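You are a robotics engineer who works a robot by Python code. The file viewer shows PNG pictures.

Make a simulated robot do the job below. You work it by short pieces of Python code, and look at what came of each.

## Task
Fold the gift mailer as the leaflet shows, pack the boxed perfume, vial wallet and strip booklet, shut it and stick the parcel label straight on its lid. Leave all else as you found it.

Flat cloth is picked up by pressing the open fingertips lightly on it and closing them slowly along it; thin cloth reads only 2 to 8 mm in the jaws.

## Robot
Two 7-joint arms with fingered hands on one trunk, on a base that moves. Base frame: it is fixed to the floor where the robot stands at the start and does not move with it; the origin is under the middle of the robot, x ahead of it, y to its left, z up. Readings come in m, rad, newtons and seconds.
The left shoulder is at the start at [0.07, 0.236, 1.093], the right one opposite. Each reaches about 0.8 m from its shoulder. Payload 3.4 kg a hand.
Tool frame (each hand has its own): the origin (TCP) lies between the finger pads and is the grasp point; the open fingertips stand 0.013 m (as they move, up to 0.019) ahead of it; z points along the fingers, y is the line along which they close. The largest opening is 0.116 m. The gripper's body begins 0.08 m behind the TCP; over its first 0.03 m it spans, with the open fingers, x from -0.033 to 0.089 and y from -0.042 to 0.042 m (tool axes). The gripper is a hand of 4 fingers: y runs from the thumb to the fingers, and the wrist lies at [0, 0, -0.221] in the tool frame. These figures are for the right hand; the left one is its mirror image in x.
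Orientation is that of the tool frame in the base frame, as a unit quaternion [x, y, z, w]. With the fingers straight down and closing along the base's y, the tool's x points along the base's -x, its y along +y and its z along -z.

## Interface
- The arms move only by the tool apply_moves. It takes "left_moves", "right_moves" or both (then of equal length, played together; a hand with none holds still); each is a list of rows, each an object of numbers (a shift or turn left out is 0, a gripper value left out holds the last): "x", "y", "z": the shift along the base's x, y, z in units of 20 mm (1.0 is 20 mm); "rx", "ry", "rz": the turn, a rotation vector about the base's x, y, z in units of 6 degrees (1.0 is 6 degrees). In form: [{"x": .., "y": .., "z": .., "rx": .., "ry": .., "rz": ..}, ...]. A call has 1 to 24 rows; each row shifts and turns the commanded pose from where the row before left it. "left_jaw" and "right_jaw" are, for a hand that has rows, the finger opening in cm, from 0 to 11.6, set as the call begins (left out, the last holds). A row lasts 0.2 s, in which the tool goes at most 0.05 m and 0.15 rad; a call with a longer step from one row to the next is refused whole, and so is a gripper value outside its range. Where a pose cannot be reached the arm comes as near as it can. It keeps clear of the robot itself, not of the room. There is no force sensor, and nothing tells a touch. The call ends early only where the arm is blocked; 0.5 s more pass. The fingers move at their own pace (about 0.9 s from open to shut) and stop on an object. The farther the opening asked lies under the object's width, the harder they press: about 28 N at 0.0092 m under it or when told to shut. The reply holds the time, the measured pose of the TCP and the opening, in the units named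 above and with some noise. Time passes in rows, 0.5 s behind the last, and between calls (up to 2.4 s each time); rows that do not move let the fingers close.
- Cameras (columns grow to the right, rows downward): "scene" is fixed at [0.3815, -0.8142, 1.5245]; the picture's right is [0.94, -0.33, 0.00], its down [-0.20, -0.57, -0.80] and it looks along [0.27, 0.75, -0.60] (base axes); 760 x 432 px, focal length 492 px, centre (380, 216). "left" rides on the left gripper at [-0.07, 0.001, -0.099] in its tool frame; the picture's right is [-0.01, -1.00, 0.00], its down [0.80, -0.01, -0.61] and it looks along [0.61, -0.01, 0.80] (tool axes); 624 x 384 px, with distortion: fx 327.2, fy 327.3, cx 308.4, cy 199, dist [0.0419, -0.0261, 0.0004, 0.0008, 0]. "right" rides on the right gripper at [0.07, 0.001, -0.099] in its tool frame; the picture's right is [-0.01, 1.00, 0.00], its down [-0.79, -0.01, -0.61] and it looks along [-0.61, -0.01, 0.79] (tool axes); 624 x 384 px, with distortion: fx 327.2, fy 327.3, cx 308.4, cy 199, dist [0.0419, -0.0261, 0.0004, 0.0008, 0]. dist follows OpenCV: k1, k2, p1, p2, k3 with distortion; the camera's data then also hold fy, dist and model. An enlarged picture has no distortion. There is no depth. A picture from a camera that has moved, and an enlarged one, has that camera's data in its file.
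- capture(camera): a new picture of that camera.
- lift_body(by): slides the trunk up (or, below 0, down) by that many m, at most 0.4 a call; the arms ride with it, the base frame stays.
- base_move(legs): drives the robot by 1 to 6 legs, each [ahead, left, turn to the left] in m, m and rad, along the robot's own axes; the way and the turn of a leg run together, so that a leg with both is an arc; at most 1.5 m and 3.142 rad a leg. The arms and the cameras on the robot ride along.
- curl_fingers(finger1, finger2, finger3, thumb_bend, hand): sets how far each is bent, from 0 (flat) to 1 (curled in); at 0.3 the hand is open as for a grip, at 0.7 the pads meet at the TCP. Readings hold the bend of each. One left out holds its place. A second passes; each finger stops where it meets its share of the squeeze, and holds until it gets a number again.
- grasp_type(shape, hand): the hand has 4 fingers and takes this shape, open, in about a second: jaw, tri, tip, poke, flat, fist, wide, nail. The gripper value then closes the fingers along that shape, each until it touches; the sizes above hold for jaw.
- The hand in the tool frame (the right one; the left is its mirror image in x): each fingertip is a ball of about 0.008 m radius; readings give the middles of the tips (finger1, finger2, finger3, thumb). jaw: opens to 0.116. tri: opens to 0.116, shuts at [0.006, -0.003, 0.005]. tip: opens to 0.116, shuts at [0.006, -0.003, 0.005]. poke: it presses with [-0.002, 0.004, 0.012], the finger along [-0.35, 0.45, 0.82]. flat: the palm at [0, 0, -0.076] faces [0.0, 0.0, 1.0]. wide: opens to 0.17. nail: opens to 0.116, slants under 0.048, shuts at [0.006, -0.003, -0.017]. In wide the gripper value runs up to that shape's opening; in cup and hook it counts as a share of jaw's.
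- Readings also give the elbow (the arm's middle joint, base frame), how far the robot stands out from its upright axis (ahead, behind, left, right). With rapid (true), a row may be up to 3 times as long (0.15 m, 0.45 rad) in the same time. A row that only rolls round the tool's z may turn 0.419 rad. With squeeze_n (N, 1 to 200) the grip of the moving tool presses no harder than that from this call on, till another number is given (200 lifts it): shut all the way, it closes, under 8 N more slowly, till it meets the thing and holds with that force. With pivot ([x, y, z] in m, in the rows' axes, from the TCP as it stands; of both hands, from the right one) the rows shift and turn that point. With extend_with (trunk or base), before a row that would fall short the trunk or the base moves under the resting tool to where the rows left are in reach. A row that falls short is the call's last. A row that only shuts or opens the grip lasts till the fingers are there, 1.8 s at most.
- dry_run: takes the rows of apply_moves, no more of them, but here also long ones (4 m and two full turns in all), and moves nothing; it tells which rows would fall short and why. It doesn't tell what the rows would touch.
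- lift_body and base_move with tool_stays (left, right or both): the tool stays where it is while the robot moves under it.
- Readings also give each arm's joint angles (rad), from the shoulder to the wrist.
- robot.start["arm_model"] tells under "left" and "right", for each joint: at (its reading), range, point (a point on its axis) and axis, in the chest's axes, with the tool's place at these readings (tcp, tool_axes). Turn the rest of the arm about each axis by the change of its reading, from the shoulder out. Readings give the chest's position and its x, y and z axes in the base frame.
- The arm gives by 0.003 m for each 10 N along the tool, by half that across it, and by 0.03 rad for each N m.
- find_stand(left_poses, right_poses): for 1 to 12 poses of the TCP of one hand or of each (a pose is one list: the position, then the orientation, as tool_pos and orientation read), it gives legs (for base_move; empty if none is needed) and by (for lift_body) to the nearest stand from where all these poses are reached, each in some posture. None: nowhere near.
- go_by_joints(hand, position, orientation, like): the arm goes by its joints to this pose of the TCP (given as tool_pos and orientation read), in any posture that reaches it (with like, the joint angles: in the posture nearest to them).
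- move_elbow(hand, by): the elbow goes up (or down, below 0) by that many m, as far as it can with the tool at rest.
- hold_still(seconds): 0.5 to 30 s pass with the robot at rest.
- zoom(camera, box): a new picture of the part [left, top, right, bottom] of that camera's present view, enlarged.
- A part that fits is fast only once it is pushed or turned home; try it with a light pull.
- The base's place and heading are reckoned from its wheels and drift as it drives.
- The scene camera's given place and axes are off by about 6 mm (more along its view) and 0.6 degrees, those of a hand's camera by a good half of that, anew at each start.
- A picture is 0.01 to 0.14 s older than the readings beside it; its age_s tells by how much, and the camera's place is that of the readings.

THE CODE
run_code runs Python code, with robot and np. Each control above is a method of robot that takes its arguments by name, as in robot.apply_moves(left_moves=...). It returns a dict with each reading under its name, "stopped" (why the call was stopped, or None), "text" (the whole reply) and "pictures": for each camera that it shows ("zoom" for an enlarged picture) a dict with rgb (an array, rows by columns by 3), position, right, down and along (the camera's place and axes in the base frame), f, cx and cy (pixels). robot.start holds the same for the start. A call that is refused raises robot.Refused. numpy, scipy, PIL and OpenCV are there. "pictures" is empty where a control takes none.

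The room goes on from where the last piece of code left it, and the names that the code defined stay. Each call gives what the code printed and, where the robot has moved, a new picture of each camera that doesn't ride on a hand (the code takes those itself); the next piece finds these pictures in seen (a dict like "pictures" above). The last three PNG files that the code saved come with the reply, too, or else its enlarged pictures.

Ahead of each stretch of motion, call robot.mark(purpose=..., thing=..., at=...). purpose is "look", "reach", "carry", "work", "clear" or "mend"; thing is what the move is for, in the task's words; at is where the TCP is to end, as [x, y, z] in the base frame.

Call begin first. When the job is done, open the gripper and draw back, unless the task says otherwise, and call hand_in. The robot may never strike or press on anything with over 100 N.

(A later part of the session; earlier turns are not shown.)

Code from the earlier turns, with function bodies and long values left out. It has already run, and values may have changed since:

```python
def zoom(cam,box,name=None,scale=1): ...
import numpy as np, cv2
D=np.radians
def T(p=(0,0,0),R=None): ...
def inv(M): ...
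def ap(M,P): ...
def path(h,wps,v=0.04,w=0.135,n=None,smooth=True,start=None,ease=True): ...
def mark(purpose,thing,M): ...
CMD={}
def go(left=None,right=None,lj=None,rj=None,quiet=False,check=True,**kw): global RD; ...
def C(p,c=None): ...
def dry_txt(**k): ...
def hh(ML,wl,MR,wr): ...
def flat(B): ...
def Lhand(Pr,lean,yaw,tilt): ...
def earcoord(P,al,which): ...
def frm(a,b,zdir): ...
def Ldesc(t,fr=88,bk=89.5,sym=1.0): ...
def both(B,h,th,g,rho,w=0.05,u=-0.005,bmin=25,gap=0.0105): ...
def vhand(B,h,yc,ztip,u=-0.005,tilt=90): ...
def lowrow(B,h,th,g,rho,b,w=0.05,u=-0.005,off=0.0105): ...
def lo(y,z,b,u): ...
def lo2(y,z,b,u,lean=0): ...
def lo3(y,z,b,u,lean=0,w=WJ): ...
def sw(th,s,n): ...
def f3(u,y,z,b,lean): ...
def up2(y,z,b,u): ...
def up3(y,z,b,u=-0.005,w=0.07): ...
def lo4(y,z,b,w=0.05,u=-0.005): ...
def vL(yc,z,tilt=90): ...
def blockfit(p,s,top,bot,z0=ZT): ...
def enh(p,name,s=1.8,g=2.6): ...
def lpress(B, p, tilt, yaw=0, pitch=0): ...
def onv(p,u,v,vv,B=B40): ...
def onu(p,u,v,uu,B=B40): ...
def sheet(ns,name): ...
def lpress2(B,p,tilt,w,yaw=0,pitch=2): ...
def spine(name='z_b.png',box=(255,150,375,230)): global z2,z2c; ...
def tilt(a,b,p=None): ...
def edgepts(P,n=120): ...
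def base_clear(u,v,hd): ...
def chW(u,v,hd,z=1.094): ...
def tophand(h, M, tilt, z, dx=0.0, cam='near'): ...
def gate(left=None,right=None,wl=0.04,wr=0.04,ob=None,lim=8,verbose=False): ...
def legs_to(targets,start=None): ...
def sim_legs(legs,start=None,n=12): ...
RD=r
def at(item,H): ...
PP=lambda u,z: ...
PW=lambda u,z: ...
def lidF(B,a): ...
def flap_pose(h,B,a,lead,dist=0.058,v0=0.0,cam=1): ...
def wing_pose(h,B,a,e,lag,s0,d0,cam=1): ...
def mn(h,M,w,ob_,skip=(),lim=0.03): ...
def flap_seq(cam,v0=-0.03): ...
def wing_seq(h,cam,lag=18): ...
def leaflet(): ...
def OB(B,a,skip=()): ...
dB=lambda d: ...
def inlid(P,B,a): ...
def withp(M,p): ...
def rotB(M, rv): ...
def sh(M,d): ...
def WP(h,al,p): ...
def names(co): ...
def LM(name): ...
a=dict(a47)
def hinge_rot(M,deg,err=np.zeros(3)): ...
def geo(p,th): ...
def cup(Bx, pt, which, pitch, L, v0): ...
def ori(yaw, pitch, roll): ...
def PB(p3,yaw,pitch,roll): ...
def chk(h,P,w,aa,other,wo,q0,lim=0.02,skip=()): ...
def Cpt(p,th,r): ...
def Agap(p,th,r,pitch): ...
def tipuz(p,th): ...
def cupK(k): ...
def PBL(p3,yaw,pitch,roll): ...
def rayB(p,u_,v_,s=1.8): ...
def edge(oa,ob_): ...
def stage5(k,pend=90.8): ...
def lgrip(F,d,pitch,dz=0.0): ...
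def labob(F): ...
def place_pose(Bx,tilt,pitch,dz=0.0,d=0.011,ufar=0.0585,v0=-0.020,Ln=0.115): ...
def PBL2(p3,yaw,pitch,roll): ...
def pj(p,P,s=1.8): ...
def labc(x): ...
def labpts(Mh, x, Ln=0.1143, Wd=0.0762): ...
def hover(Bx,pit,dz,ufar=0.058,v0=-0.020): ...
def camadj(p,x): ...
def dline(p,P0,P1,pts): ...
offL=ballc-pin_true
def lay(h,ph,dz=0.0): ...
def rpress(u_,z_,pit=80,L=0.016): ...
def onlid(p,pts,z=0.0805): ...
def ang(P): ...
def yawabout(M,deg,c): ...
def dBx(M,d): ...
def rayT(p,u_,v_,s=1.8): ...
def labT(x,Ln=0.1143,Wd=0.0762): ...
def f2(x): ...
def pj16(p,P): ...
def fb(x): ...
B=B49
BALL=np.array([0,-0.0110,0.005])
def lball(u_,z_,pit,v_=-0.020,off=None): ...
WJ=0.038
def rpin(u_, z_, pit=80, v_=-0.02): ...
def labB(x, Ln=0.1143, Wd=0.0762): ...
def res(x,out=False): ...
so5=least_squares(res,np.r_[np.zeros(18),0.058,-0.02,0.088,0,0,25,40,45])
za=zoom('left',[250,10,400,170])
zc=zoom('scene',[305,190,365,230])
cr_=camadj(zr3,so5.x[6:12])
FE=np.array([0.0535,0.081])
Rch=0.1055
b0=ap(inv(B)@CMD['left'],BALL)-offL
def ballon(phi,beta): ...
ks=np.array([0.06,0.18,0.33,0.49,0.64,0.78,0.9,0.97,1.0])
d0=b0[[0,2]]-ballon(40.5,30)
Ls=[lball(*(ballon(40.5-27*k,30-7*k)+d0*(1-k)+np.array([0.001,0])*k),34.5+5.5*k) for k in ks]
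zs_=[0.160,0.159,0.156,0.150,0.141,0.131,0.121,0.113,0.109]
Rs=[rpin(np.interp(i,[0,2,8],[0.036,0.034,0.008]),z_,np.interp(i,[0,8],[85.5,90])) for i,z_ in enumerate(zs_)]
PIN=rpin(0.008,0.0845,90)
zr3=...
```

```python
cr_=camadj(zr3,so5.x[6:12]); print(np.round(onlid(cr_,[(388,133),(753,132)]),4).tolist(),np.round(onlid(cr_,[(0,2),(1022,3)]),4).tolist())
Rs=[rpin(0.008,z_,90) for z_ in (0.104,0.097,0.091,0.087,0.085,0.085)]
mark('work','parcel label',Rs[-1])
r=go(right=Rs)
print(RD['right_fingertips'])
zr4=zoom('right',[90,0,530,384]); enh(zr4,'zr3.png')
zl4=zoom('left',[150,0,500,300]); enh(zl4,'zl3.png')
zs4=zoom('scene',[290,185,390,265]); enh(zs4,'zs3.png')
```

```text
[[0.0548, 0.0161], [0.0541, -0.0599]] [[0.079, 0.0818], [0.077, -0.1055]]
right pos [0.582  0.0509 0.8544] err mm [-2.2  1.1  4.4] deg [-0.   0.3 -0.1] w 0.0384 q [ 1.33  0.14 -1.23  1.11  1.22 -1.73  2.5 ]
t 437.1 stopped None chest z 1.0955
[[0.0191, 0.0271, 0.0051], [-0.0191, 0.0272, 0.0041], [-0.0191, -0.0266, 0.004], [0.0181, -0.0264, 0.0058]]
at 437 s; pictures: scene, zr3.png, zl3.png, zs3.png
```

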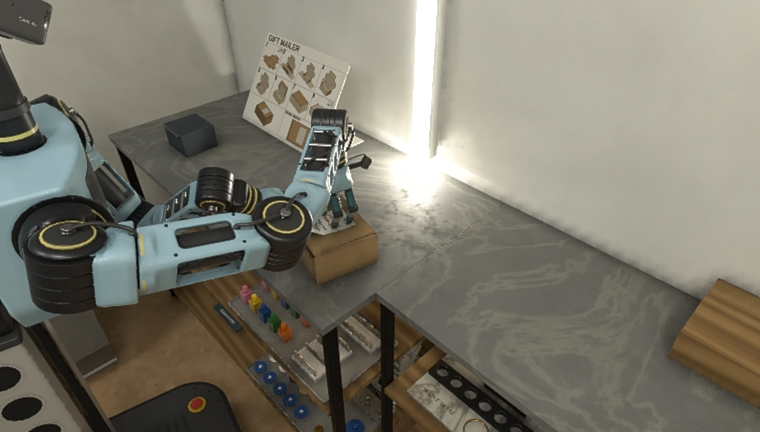

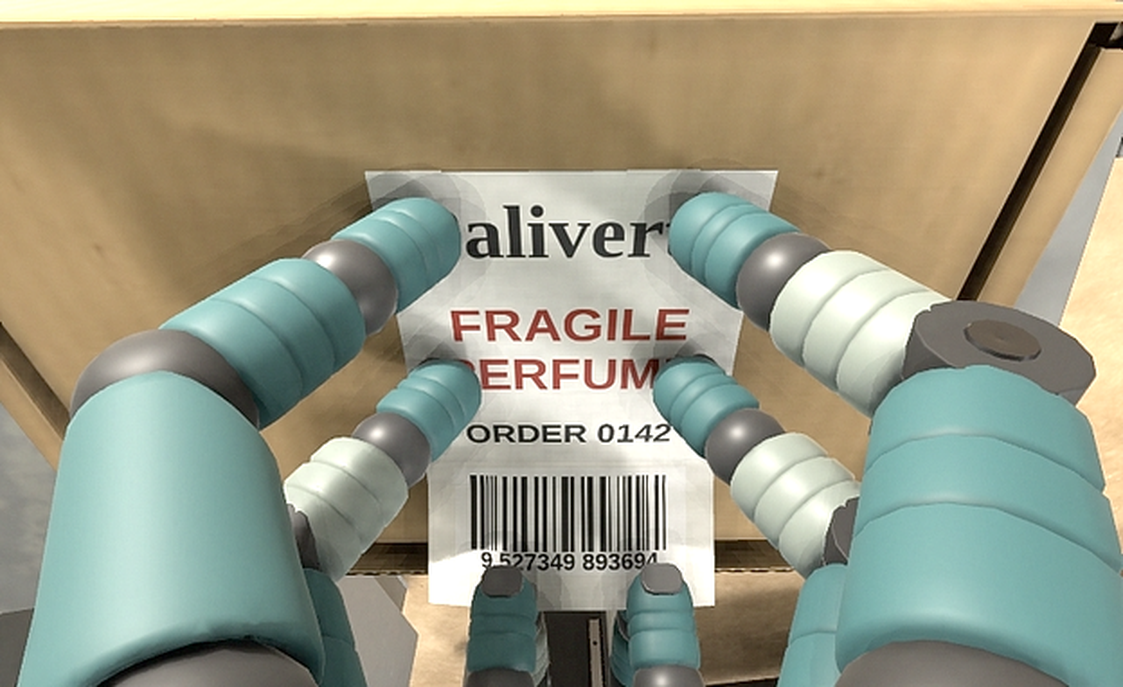

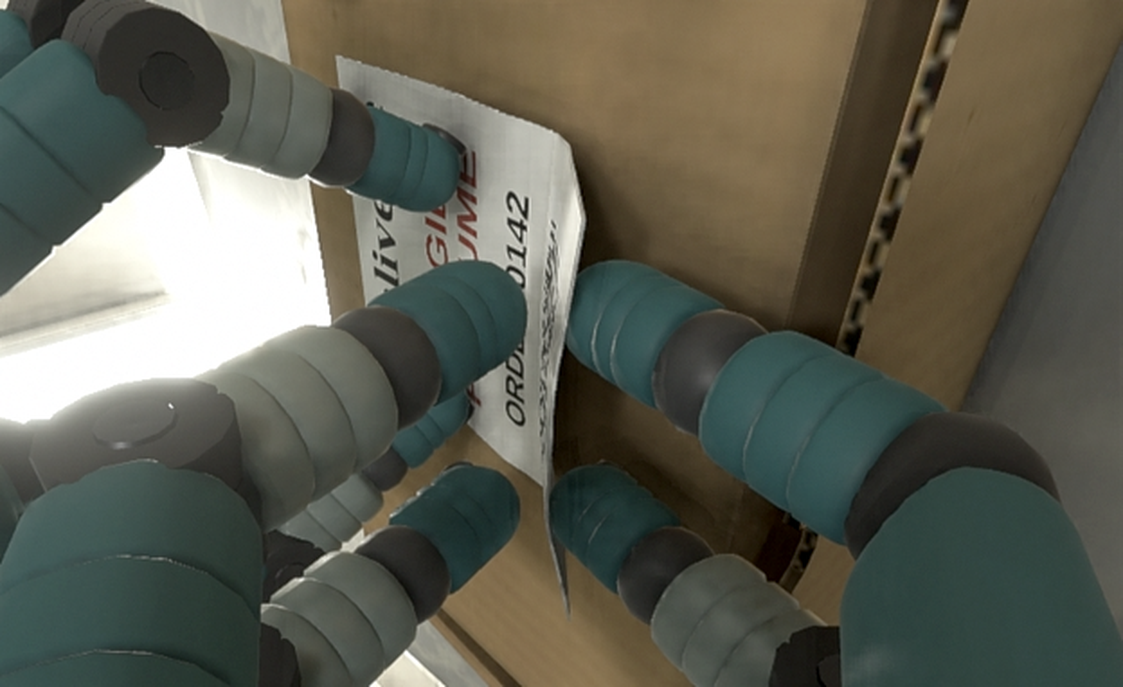

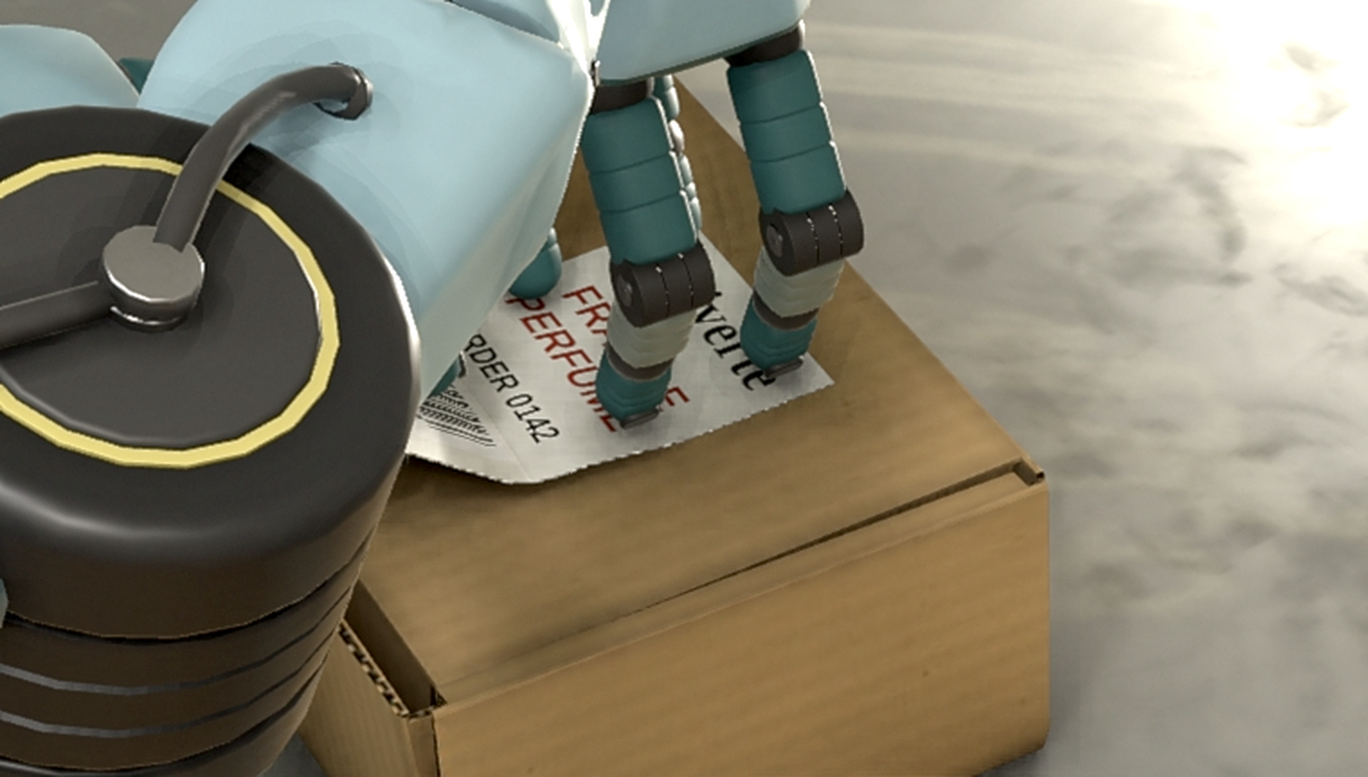

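```python
Lc=CMD['left'].copy(); L1=dBx(Lc,(0.001,0,0.0045))
PIN=rpin(0.008,0.0835,90)
mark('clear','parcel label',L1)
r=go(left=[L1,L1],right=[PIN,PIN],lj=0.022)
print(RD['left_fingertips'],RD['left_bend'])
zr4=zoom('right',[90,0,530,384]); enh(zr4,'zr3.png')
zl4=zoom('left',[150,0,500,300]); enh(zl4,'zl3.png')
zs4=zoom('scene',[290,185,390,265]); enh(zs4,'zs3.png')
```

```text
left pos [0.5091 0.0317 0.8724] err mm [ 0.6 -0.6 -2.1] deg [ 0.3 -0.   0.2] w 0.0209 q [ 0.29 -0.11 -0.88  2.01  2.65  1.66 -2.45]
right pos [0.5817 0.0513 0.854 ] err mm [-2.5  1.5  5.5] deg [ 0.  -0.2  0. ] w 0.0386 q [ 1.33  0.14 -1.23  1.11  1.21 -1.73  2.5 ]
t 439.2 stopped None chest z 1.0942
[[-0.0191, 0.0198, 0.0049], [0.0189, 0.0185, 0.0044], [0.0182, -0.0183, 0.0049], [-0.019, -0.019, 0.0046]] [0.63, 0.62, 0.62, 0.63]
at 439 s; pictures: scene, zr3.png, zl3.png, zs3.png
```

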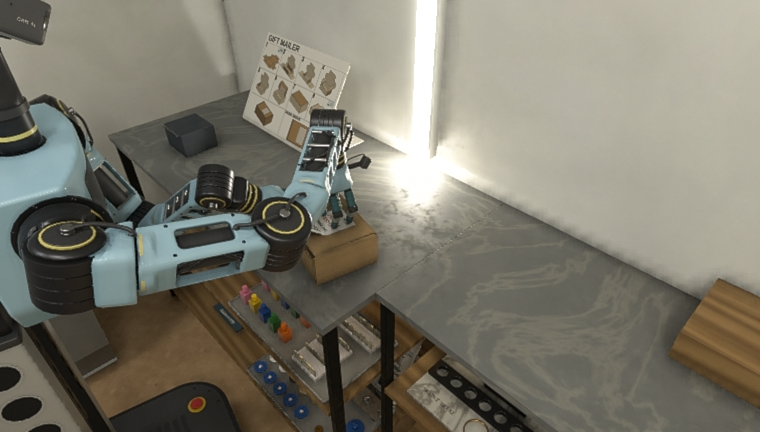

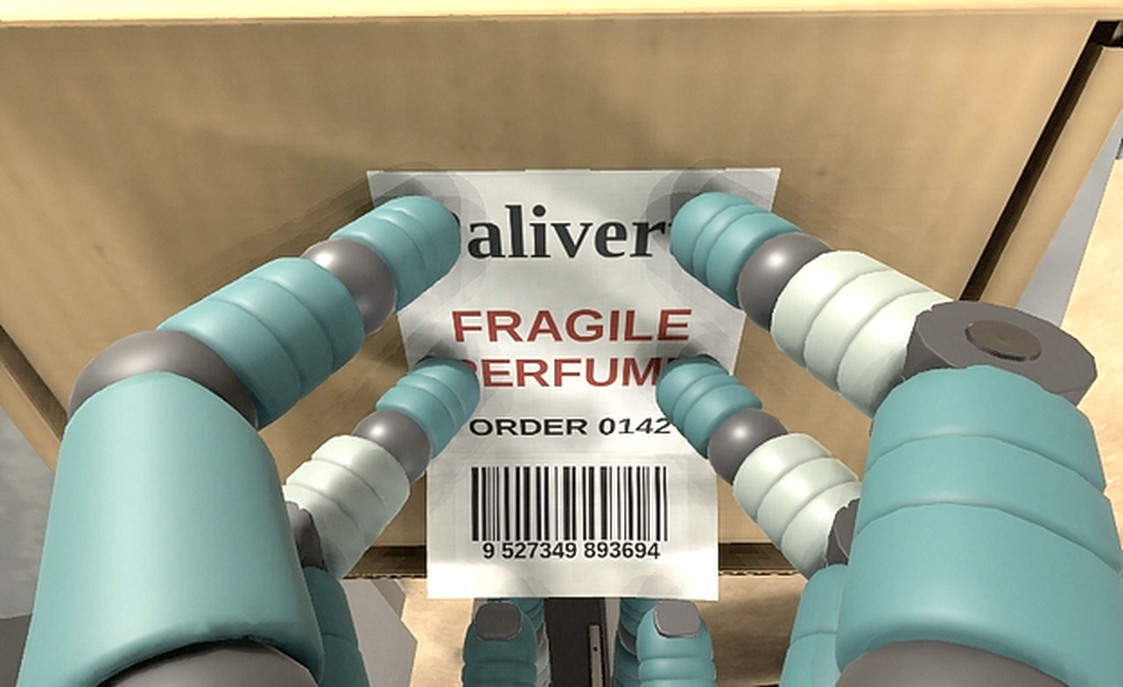

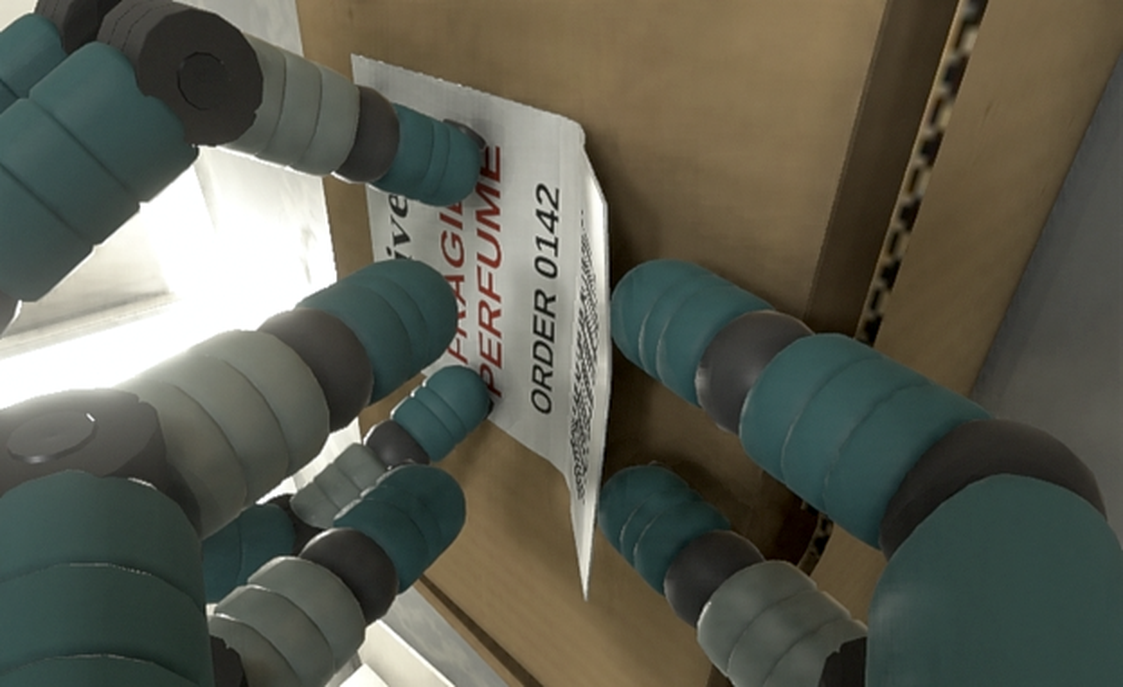

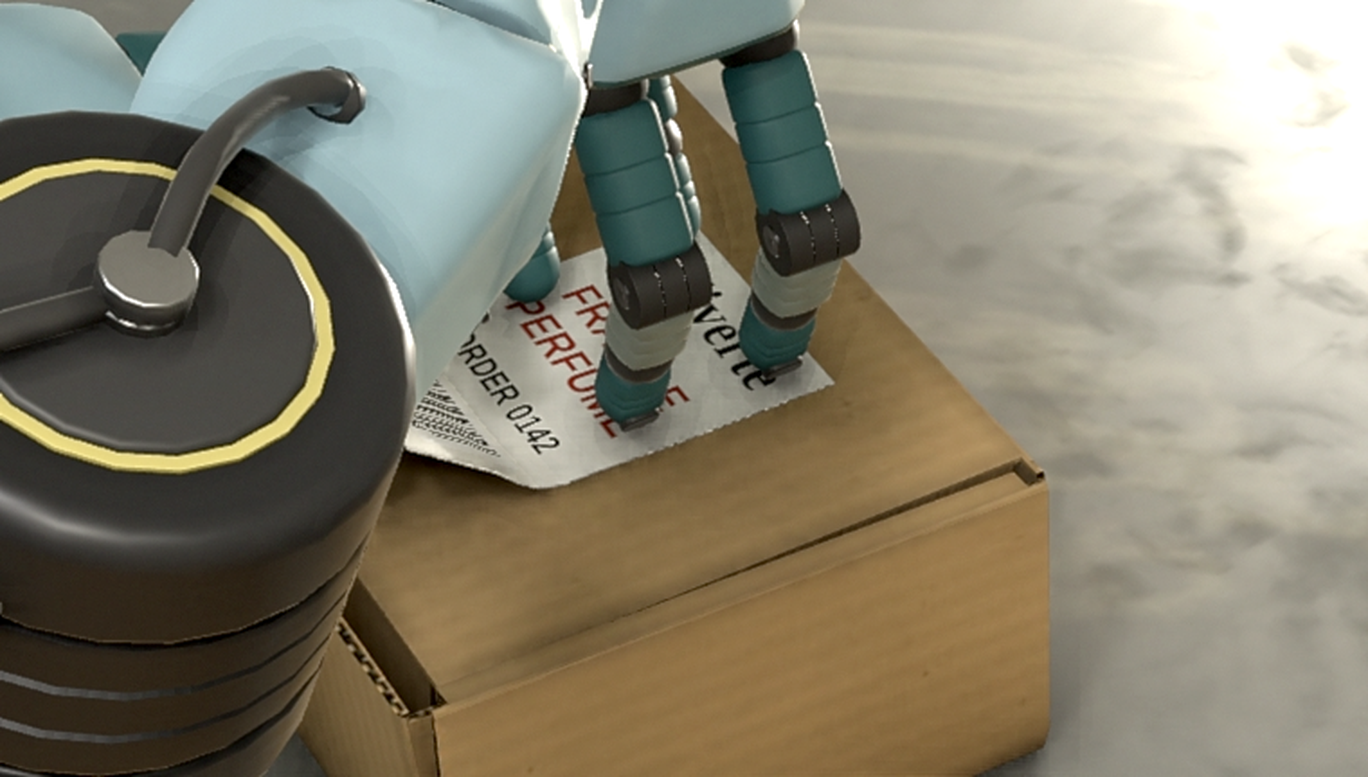

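```python
Lc=CMD['left'].copy(); Ls=[dBx(Lc,(-0.002,0,0.0005)),dBx(Lc,(-0.005,0,0.001)),dBx(Lc,(-0.007,0,0.0015))]
mark('clear','parcel label',Ls[-1])
r=go(left=Ls)
print(RD['left_fingertips'],RD['left_bend'])
zr4=zoom('right',[90,0,530,384]); enh(zr4,'zr3.png')
zl4=zoom('left',[150,0,500,300]); enh(zl4,'zl3.png')
zs4=zoom('scene',[290,185,390,265]); enh(zs4,'zs3.png')
```

```text
left pos [0.5028 0.0304 0.8747] err mm [ 1.2 -0.5 -1.3] deg [ 0.3 -0.1 -0. ] w 0.0209 q [ 0.29 -0.11 -0.9   2.02  2.64  1.67 -2.45]
t 440.1 stopped None chest z 1.0942
[[-0.0191, 0.0198, 0.0049], [0.0189, 0.0185, 0.0044], [0.0182, -0.0183, 0.0049], [-0.019, -0.019, 0.0046]] [0.63, 0.62, 0.62, 0.63]
at 440 s; pictures: scene, zr3.png, zl3.png, zs3.png
```

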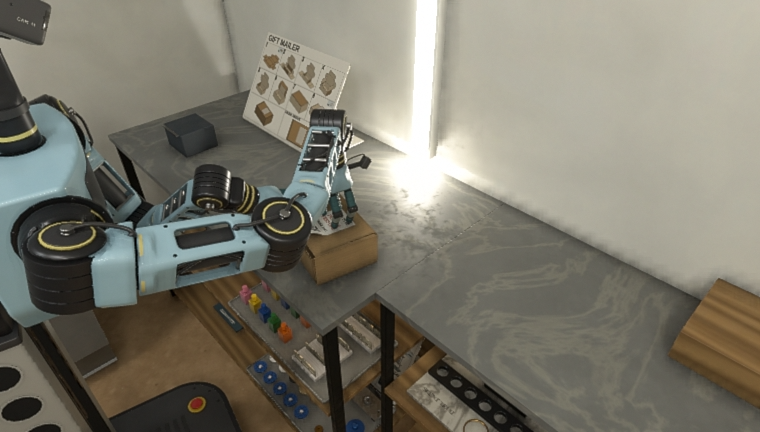

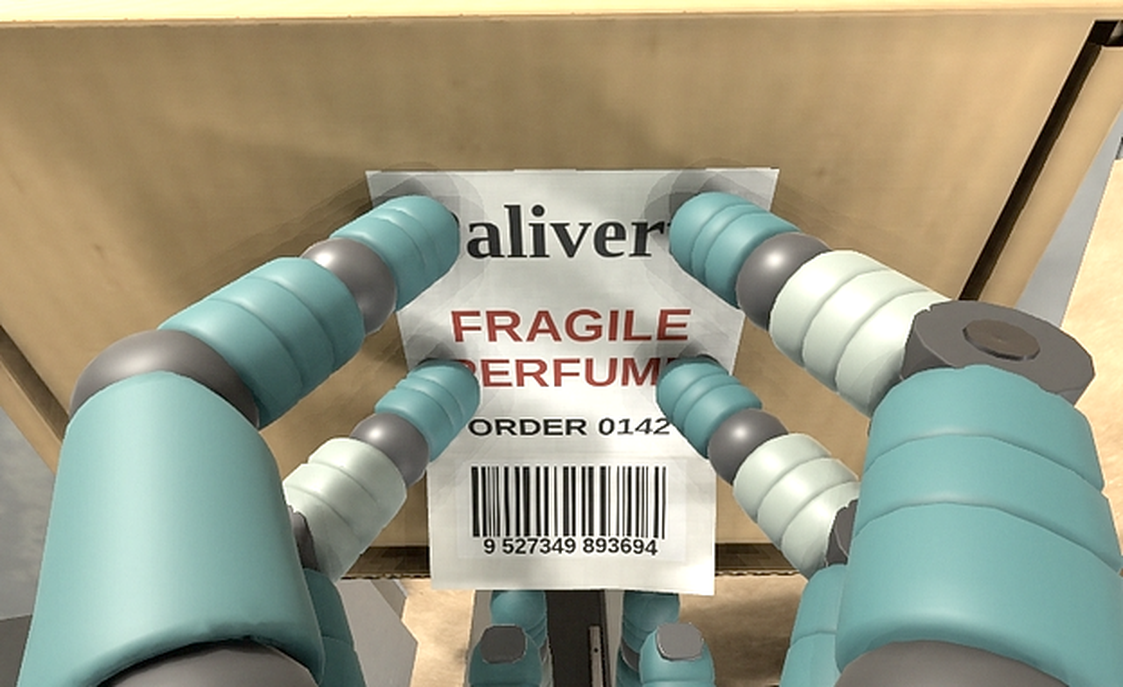

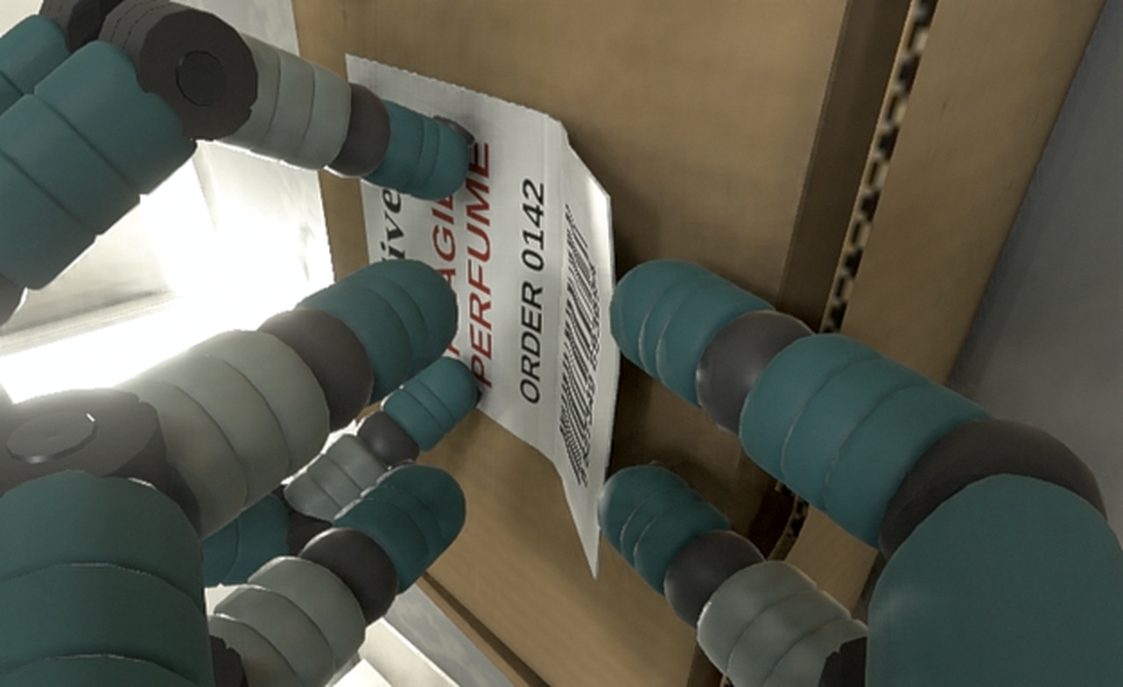

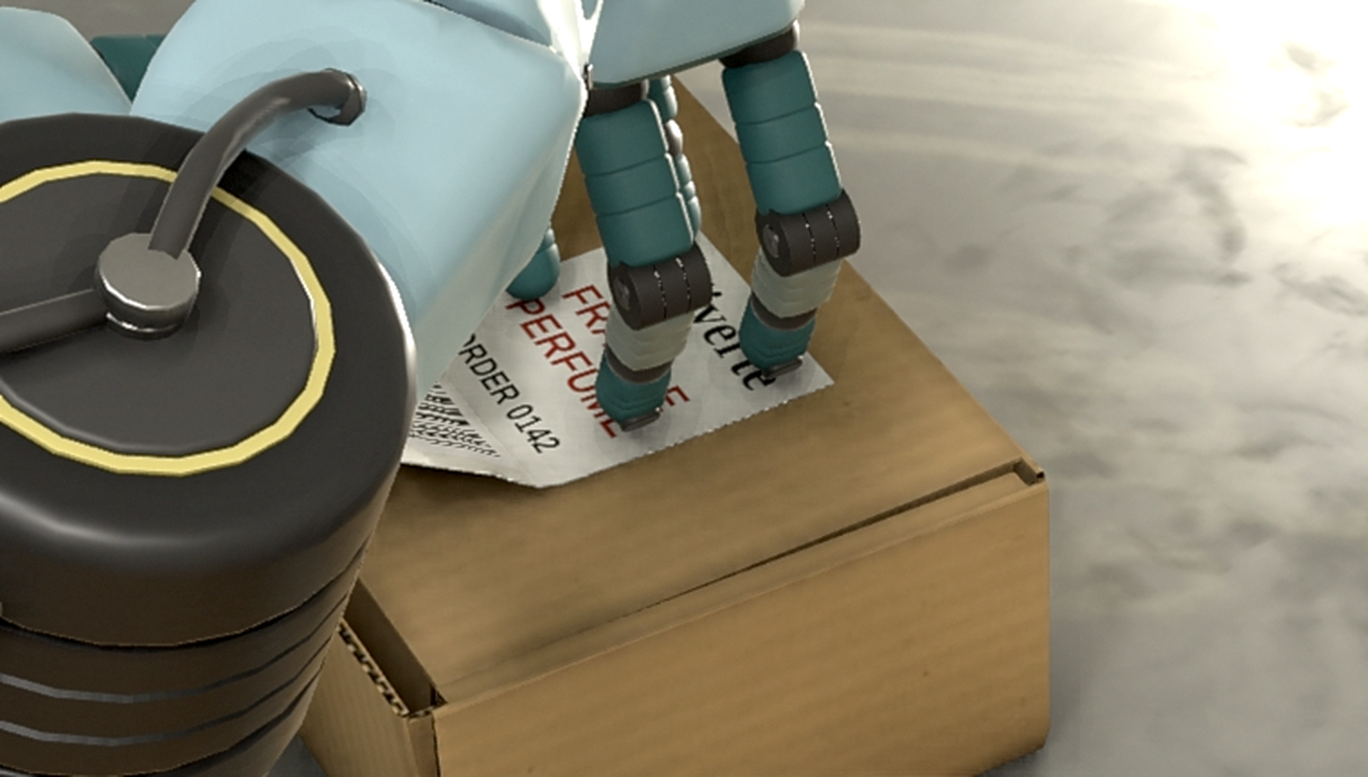

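```python
Lc=CMD['left'].copy(); print(np.round(ap(inv(B),Lc[:3,3]),4))
Lend=lgrip(B@T((-0.135,-0.022,0.135)),0,30)
La=dBx(Lc,(-0.020,0,0.003))
Ls=[dBx(Lc,(-0.004,0,0.0005)),dBx(Lc,(-0.011,0,0.0015)),La]+path('left',[Lend],v=0.018,w=0.06,start=La)
print(len(Ls),dry_txt(left=Ls))
for M in Ls: print(np.round(ap(inv(B),M[:3,3]),3),mn('left',dBx(M,-offL),0.022,OB(B,a),lim=0.03)[:2])
if dry_txt(left=Ls).startswith('every'):
    mark('clear','parcel label',Lend)
    r=go(left=Ls)
    zr4=zoom('right',[90,0,530,384]); enh(zr4,'zr3.png')
    zl4=zoom('left',[150,0,450,220]); enh(zl4,'zl3.png')
    zs4=zoom('scene',[290,185,390,265]); enh(zs4,'zs3.png')
```

```text
[-0.0576 -0.0223  0.1155]
8 every row is in reach
[-0.062 -0.022  0.116] [('front', 16), ('lid', 13)]
[-0.069 -0.022  0.117] [('front', 16), ('lid', 15)]
[-0.078 -0.022  0.118] [('front', 18), ('lid', 20)]
[-0.086 -0.022  0.121] [('front', 22), ('lid', 27)]
[-0.101 -0.022  0.126] []
[-0.115 -0.022  0.13 ] []
[-0.13  -0.022  0.134] []
[-0.138 -0.022  0.137] []
left pos [0.4219 0.0135 0.8988] err mm [-0.4 -1.8  1.3] deg [0.1 0.1 0.2] w 0.0209 q [ 0.12 -0.01 -1.16  2.26  2.32  1.69 -2.37]
t 442.3 stopped None chest z 1.0938
at 442 s; pictures: scene, zr3.png, zl3.png, zs3.png
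```

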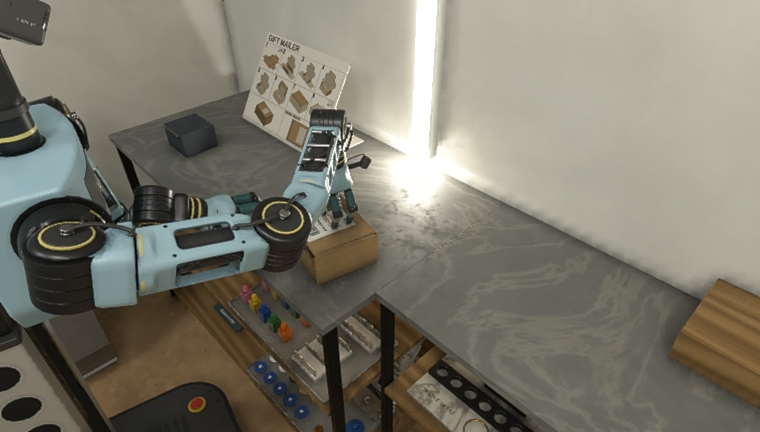

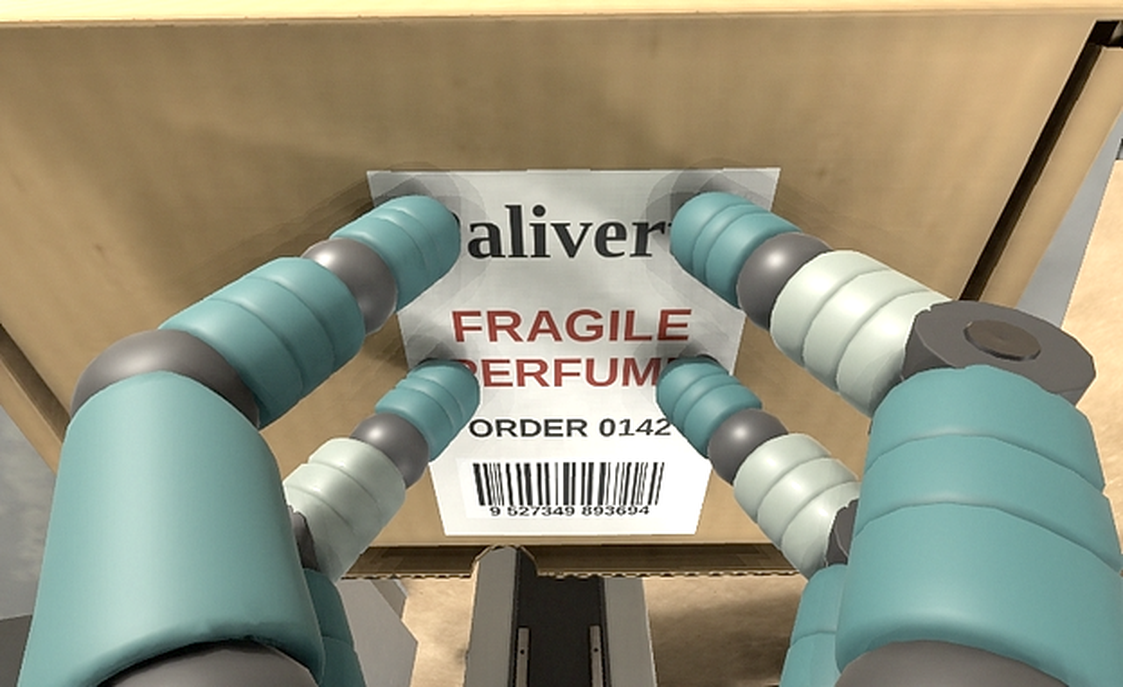

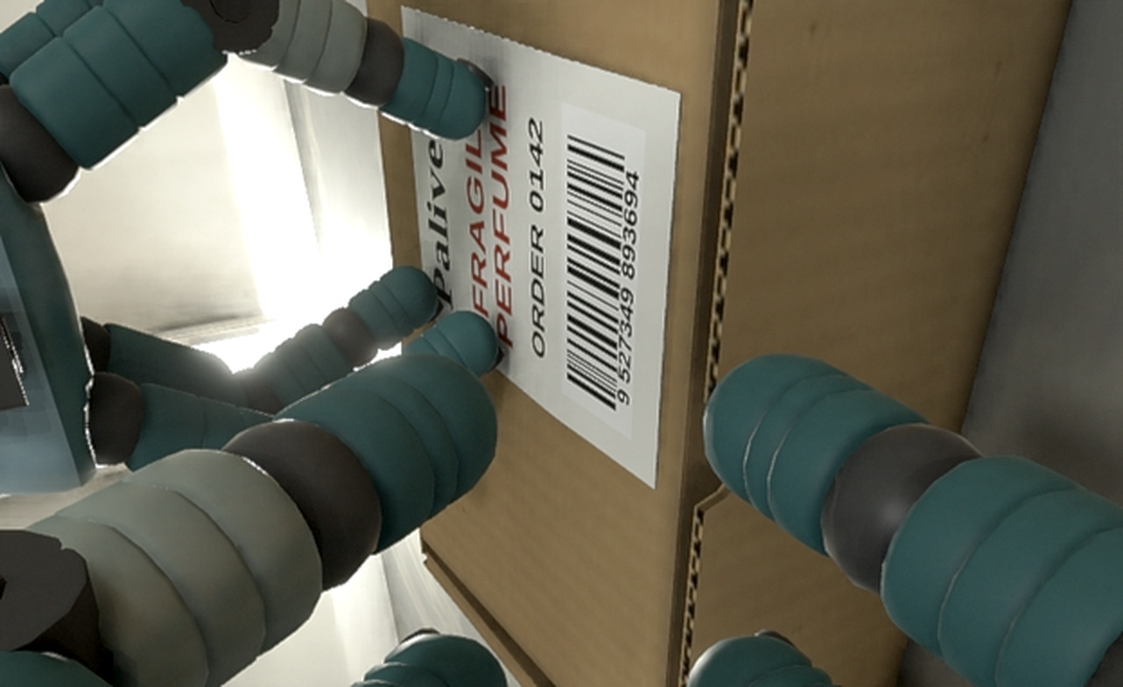

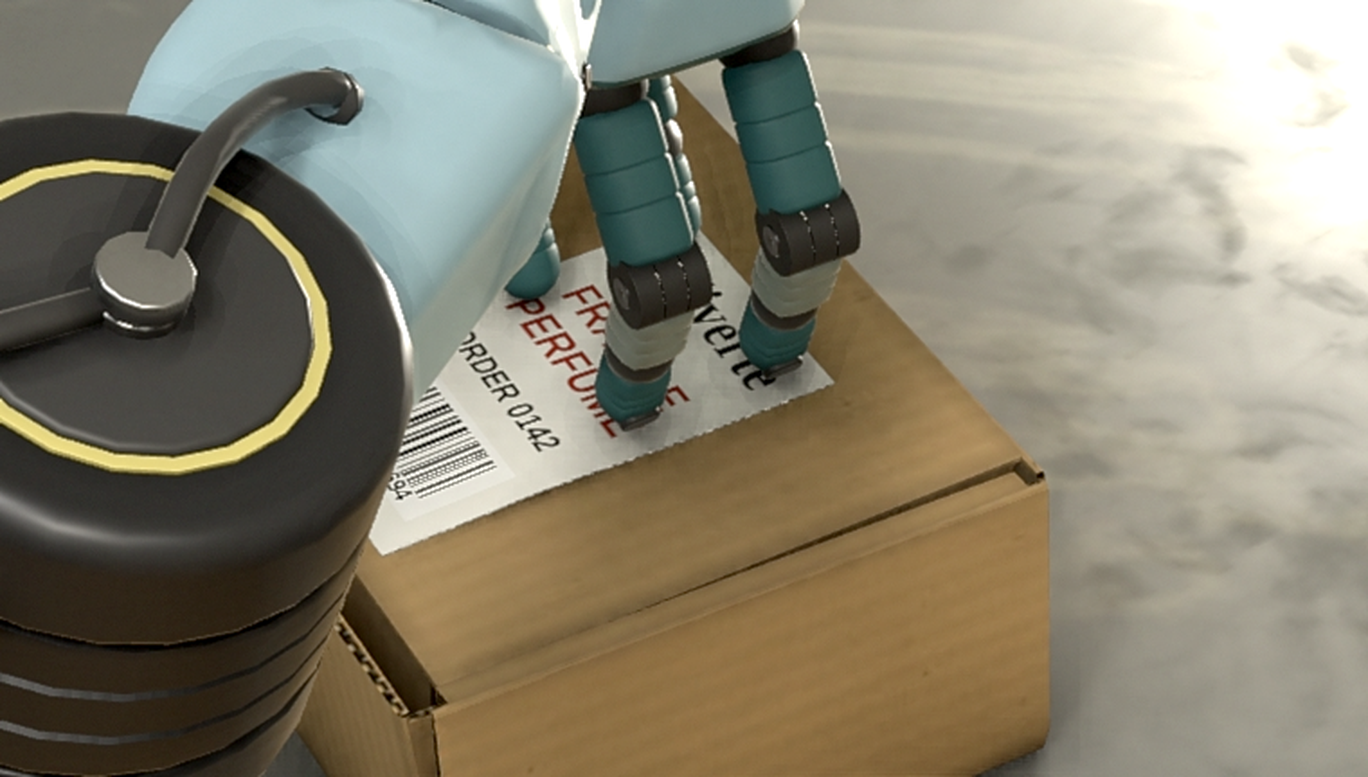

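```python
PT=88.8
def dab(u0,u1,zp):
    return [rpin(u0,0.091,PT),rpin(u0,0.099,PT),rpin(u0+0.3*(u1-u0),0.104,PT),rpin(u0+0.7*(u1-u0),0.104,PT),rpin(u1,0.100,PT),rpin(u1,0.094,PT),rpin(u1,0.089,PT),rpin(u1,zp,PT),rpin(u1,zp,PT)]
Rs=dab(0.008,-0.048,0.0845); Rs[0]=rpin(0.008,0.091,89.6)
print([hh(CMD['left'],0.022,M,WJ)[0] for M in Rs],dry_txt(right=Rs))
if gate(right=Rs,wl=0.022,wr=WJ,lim=15):
    mark('work','parcel label',Rs[-1])
    r=go(right=Rs)
    zr4=zoom('right',[90,0,530,384]); enh(zr4,'zr3.png')
    zl4=zoom('left',[150,0,450,220]); enh(zl4,'zl3.png')
    zs4=zoom('scene',[290,185,390,265]); enh(zs4,'zs3.png')
```

```text
[104, 106, 93, 73, 57, 54, 51, 49, 49] every row is in reach
right pos [0.527  0.037  0.8517] err mm [-2.2 -1.7  1.8] deg [-0.1 -0.1 -0.2] w 0.0392 q [ 1.26  0.28 -1.24  1.48  1.23 -1.77  2.72]
t 444.4 stopped None chest z 1.0929
at 444 s; pictures: scene, zr3.png, zl3.png, zs3.png
```

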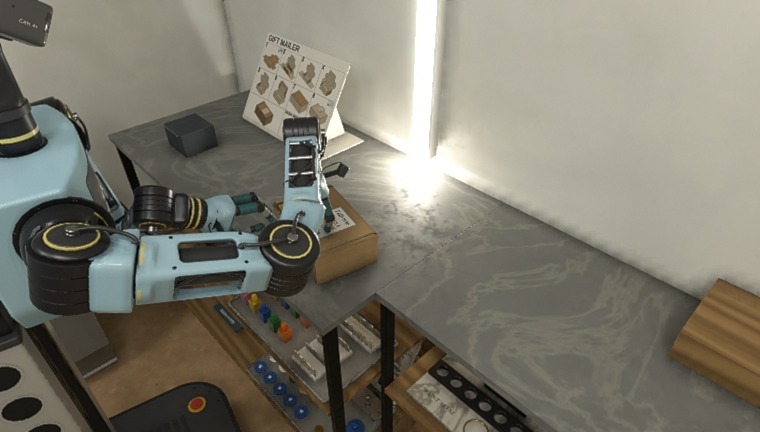

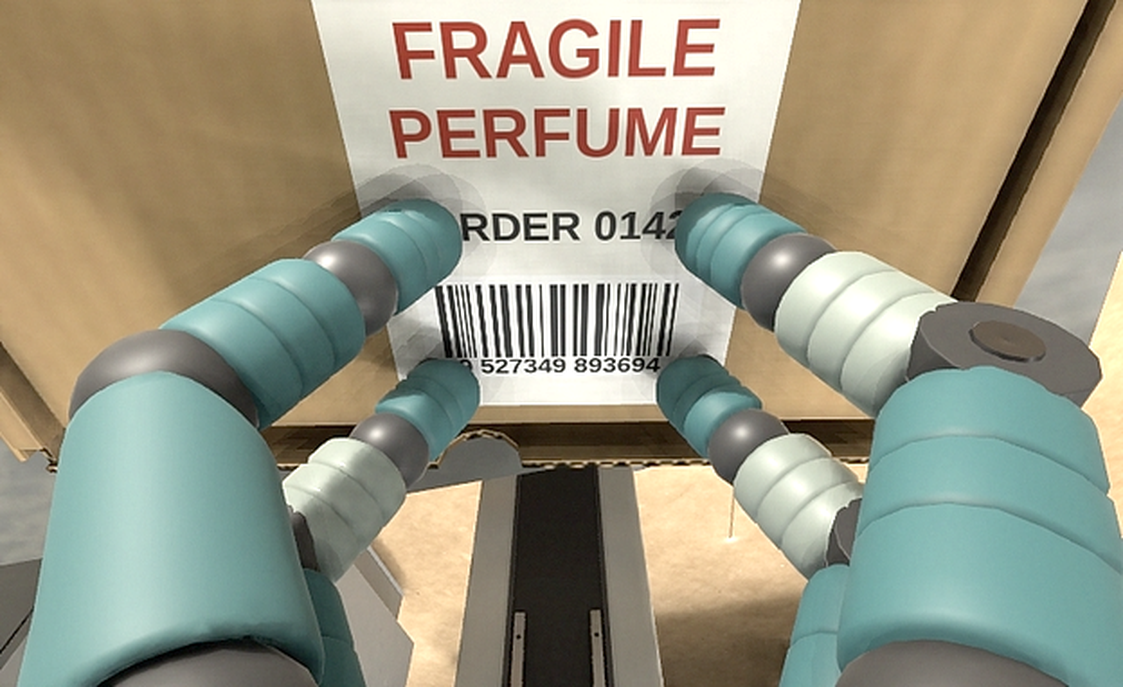

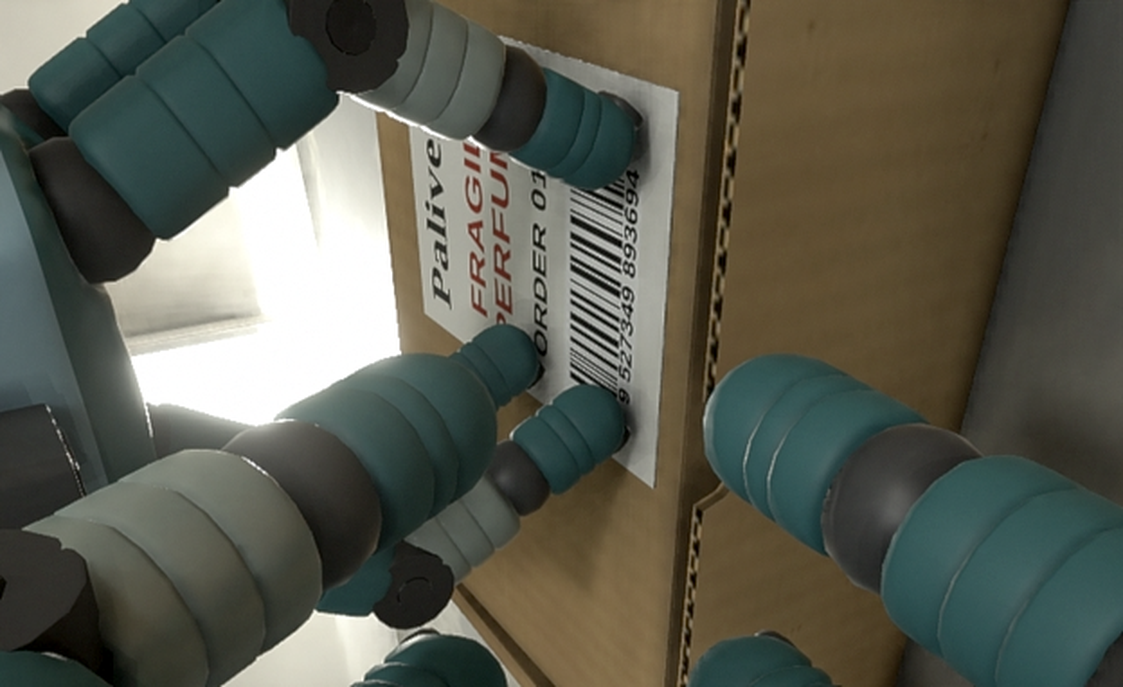

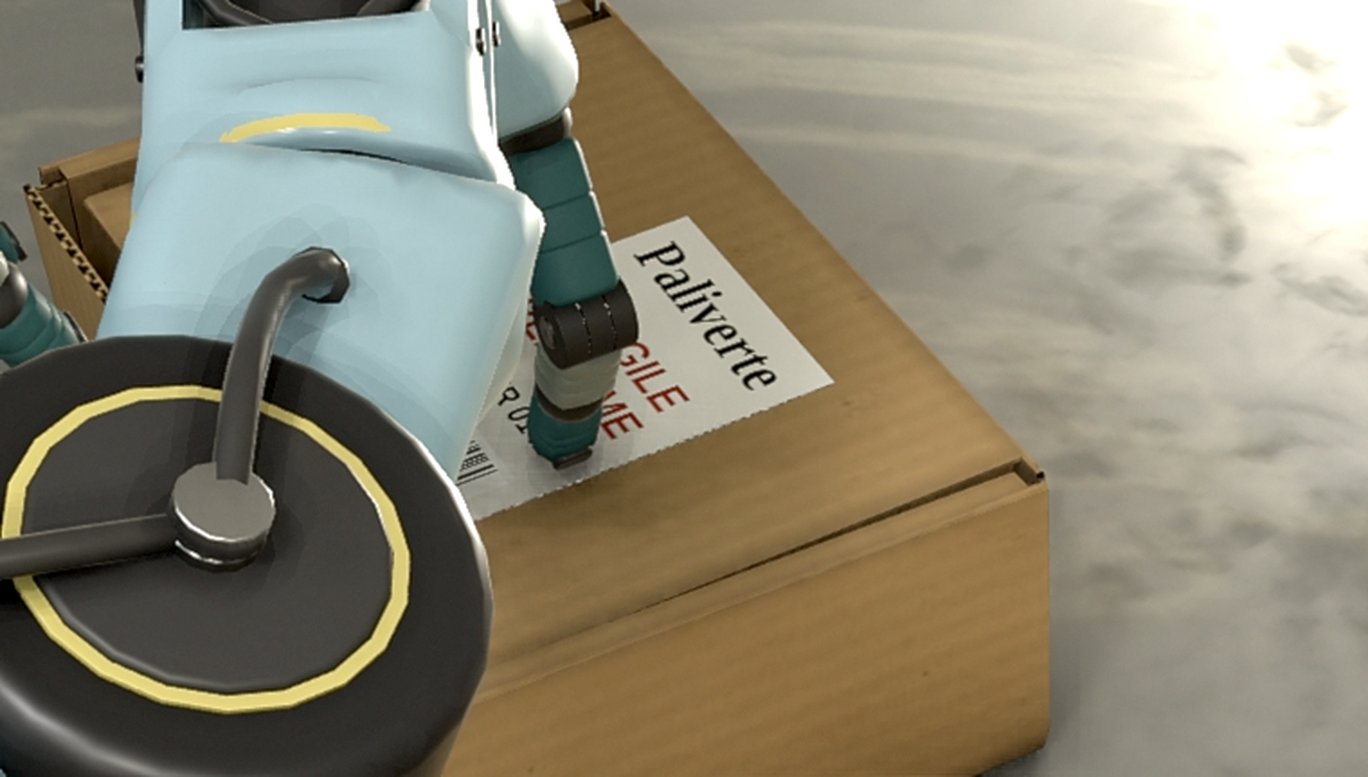

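```python
mark('work','parcel label',rpin(-0.042,0.0832,PT))
r=go(right=[rpin(-0.048,0.091,PT),rpin(-0.047,0.099,PT)],quiet=True)
Rs=[rpin(-0.044,0.099,PT),rpin(-0.042,0.095,PT),rpin(-0.042,0.089,PT),rpin(-0.042,0.085,PT),rpin(-0.042,0.0832,PT),rpin(-0.042,0.0832,PT)]
r=go(right=Rs,rj=0.007)
Rs=dab(-0.042,0.004,0.0855)
mark('work','parcel label',Rs[-1])
r=go(right=Rs)
zr4=zoom('right',[90,0,530,384]); enh(zr4,'zr3.png')
zl4=zoom('left',[150,0,450,220]); enh(zl4,'zl3.png')
zs4=zoom('scene',[290,185,390,265]); enh(zs4,'zs3.png')
```

```text
right pos [0.5343 0.0402 0.8521] err mm [-0.7  0.3  3.5] deg [ 0.  -0.2 -0.3] w 0.0068 q [ 1.27  0.26 -1.23  1.44  1.22 -1.77  2.7 ]
t 447.1 stopped None chest z 1.0936
right pos [0.5779 0.0495 0.8528] err mm [-2.2  0.5  1.9] deg [ 0.  -0.2 -0.2] w 0.0076 q [ 1.33  0.17 -1.25  1.18  1.23 -1.72  2.54]
t 449.4 stopped None chest z 1.0934
at 449 s; pictures: scene, zr3.png, zl3.png, zs3.png
```

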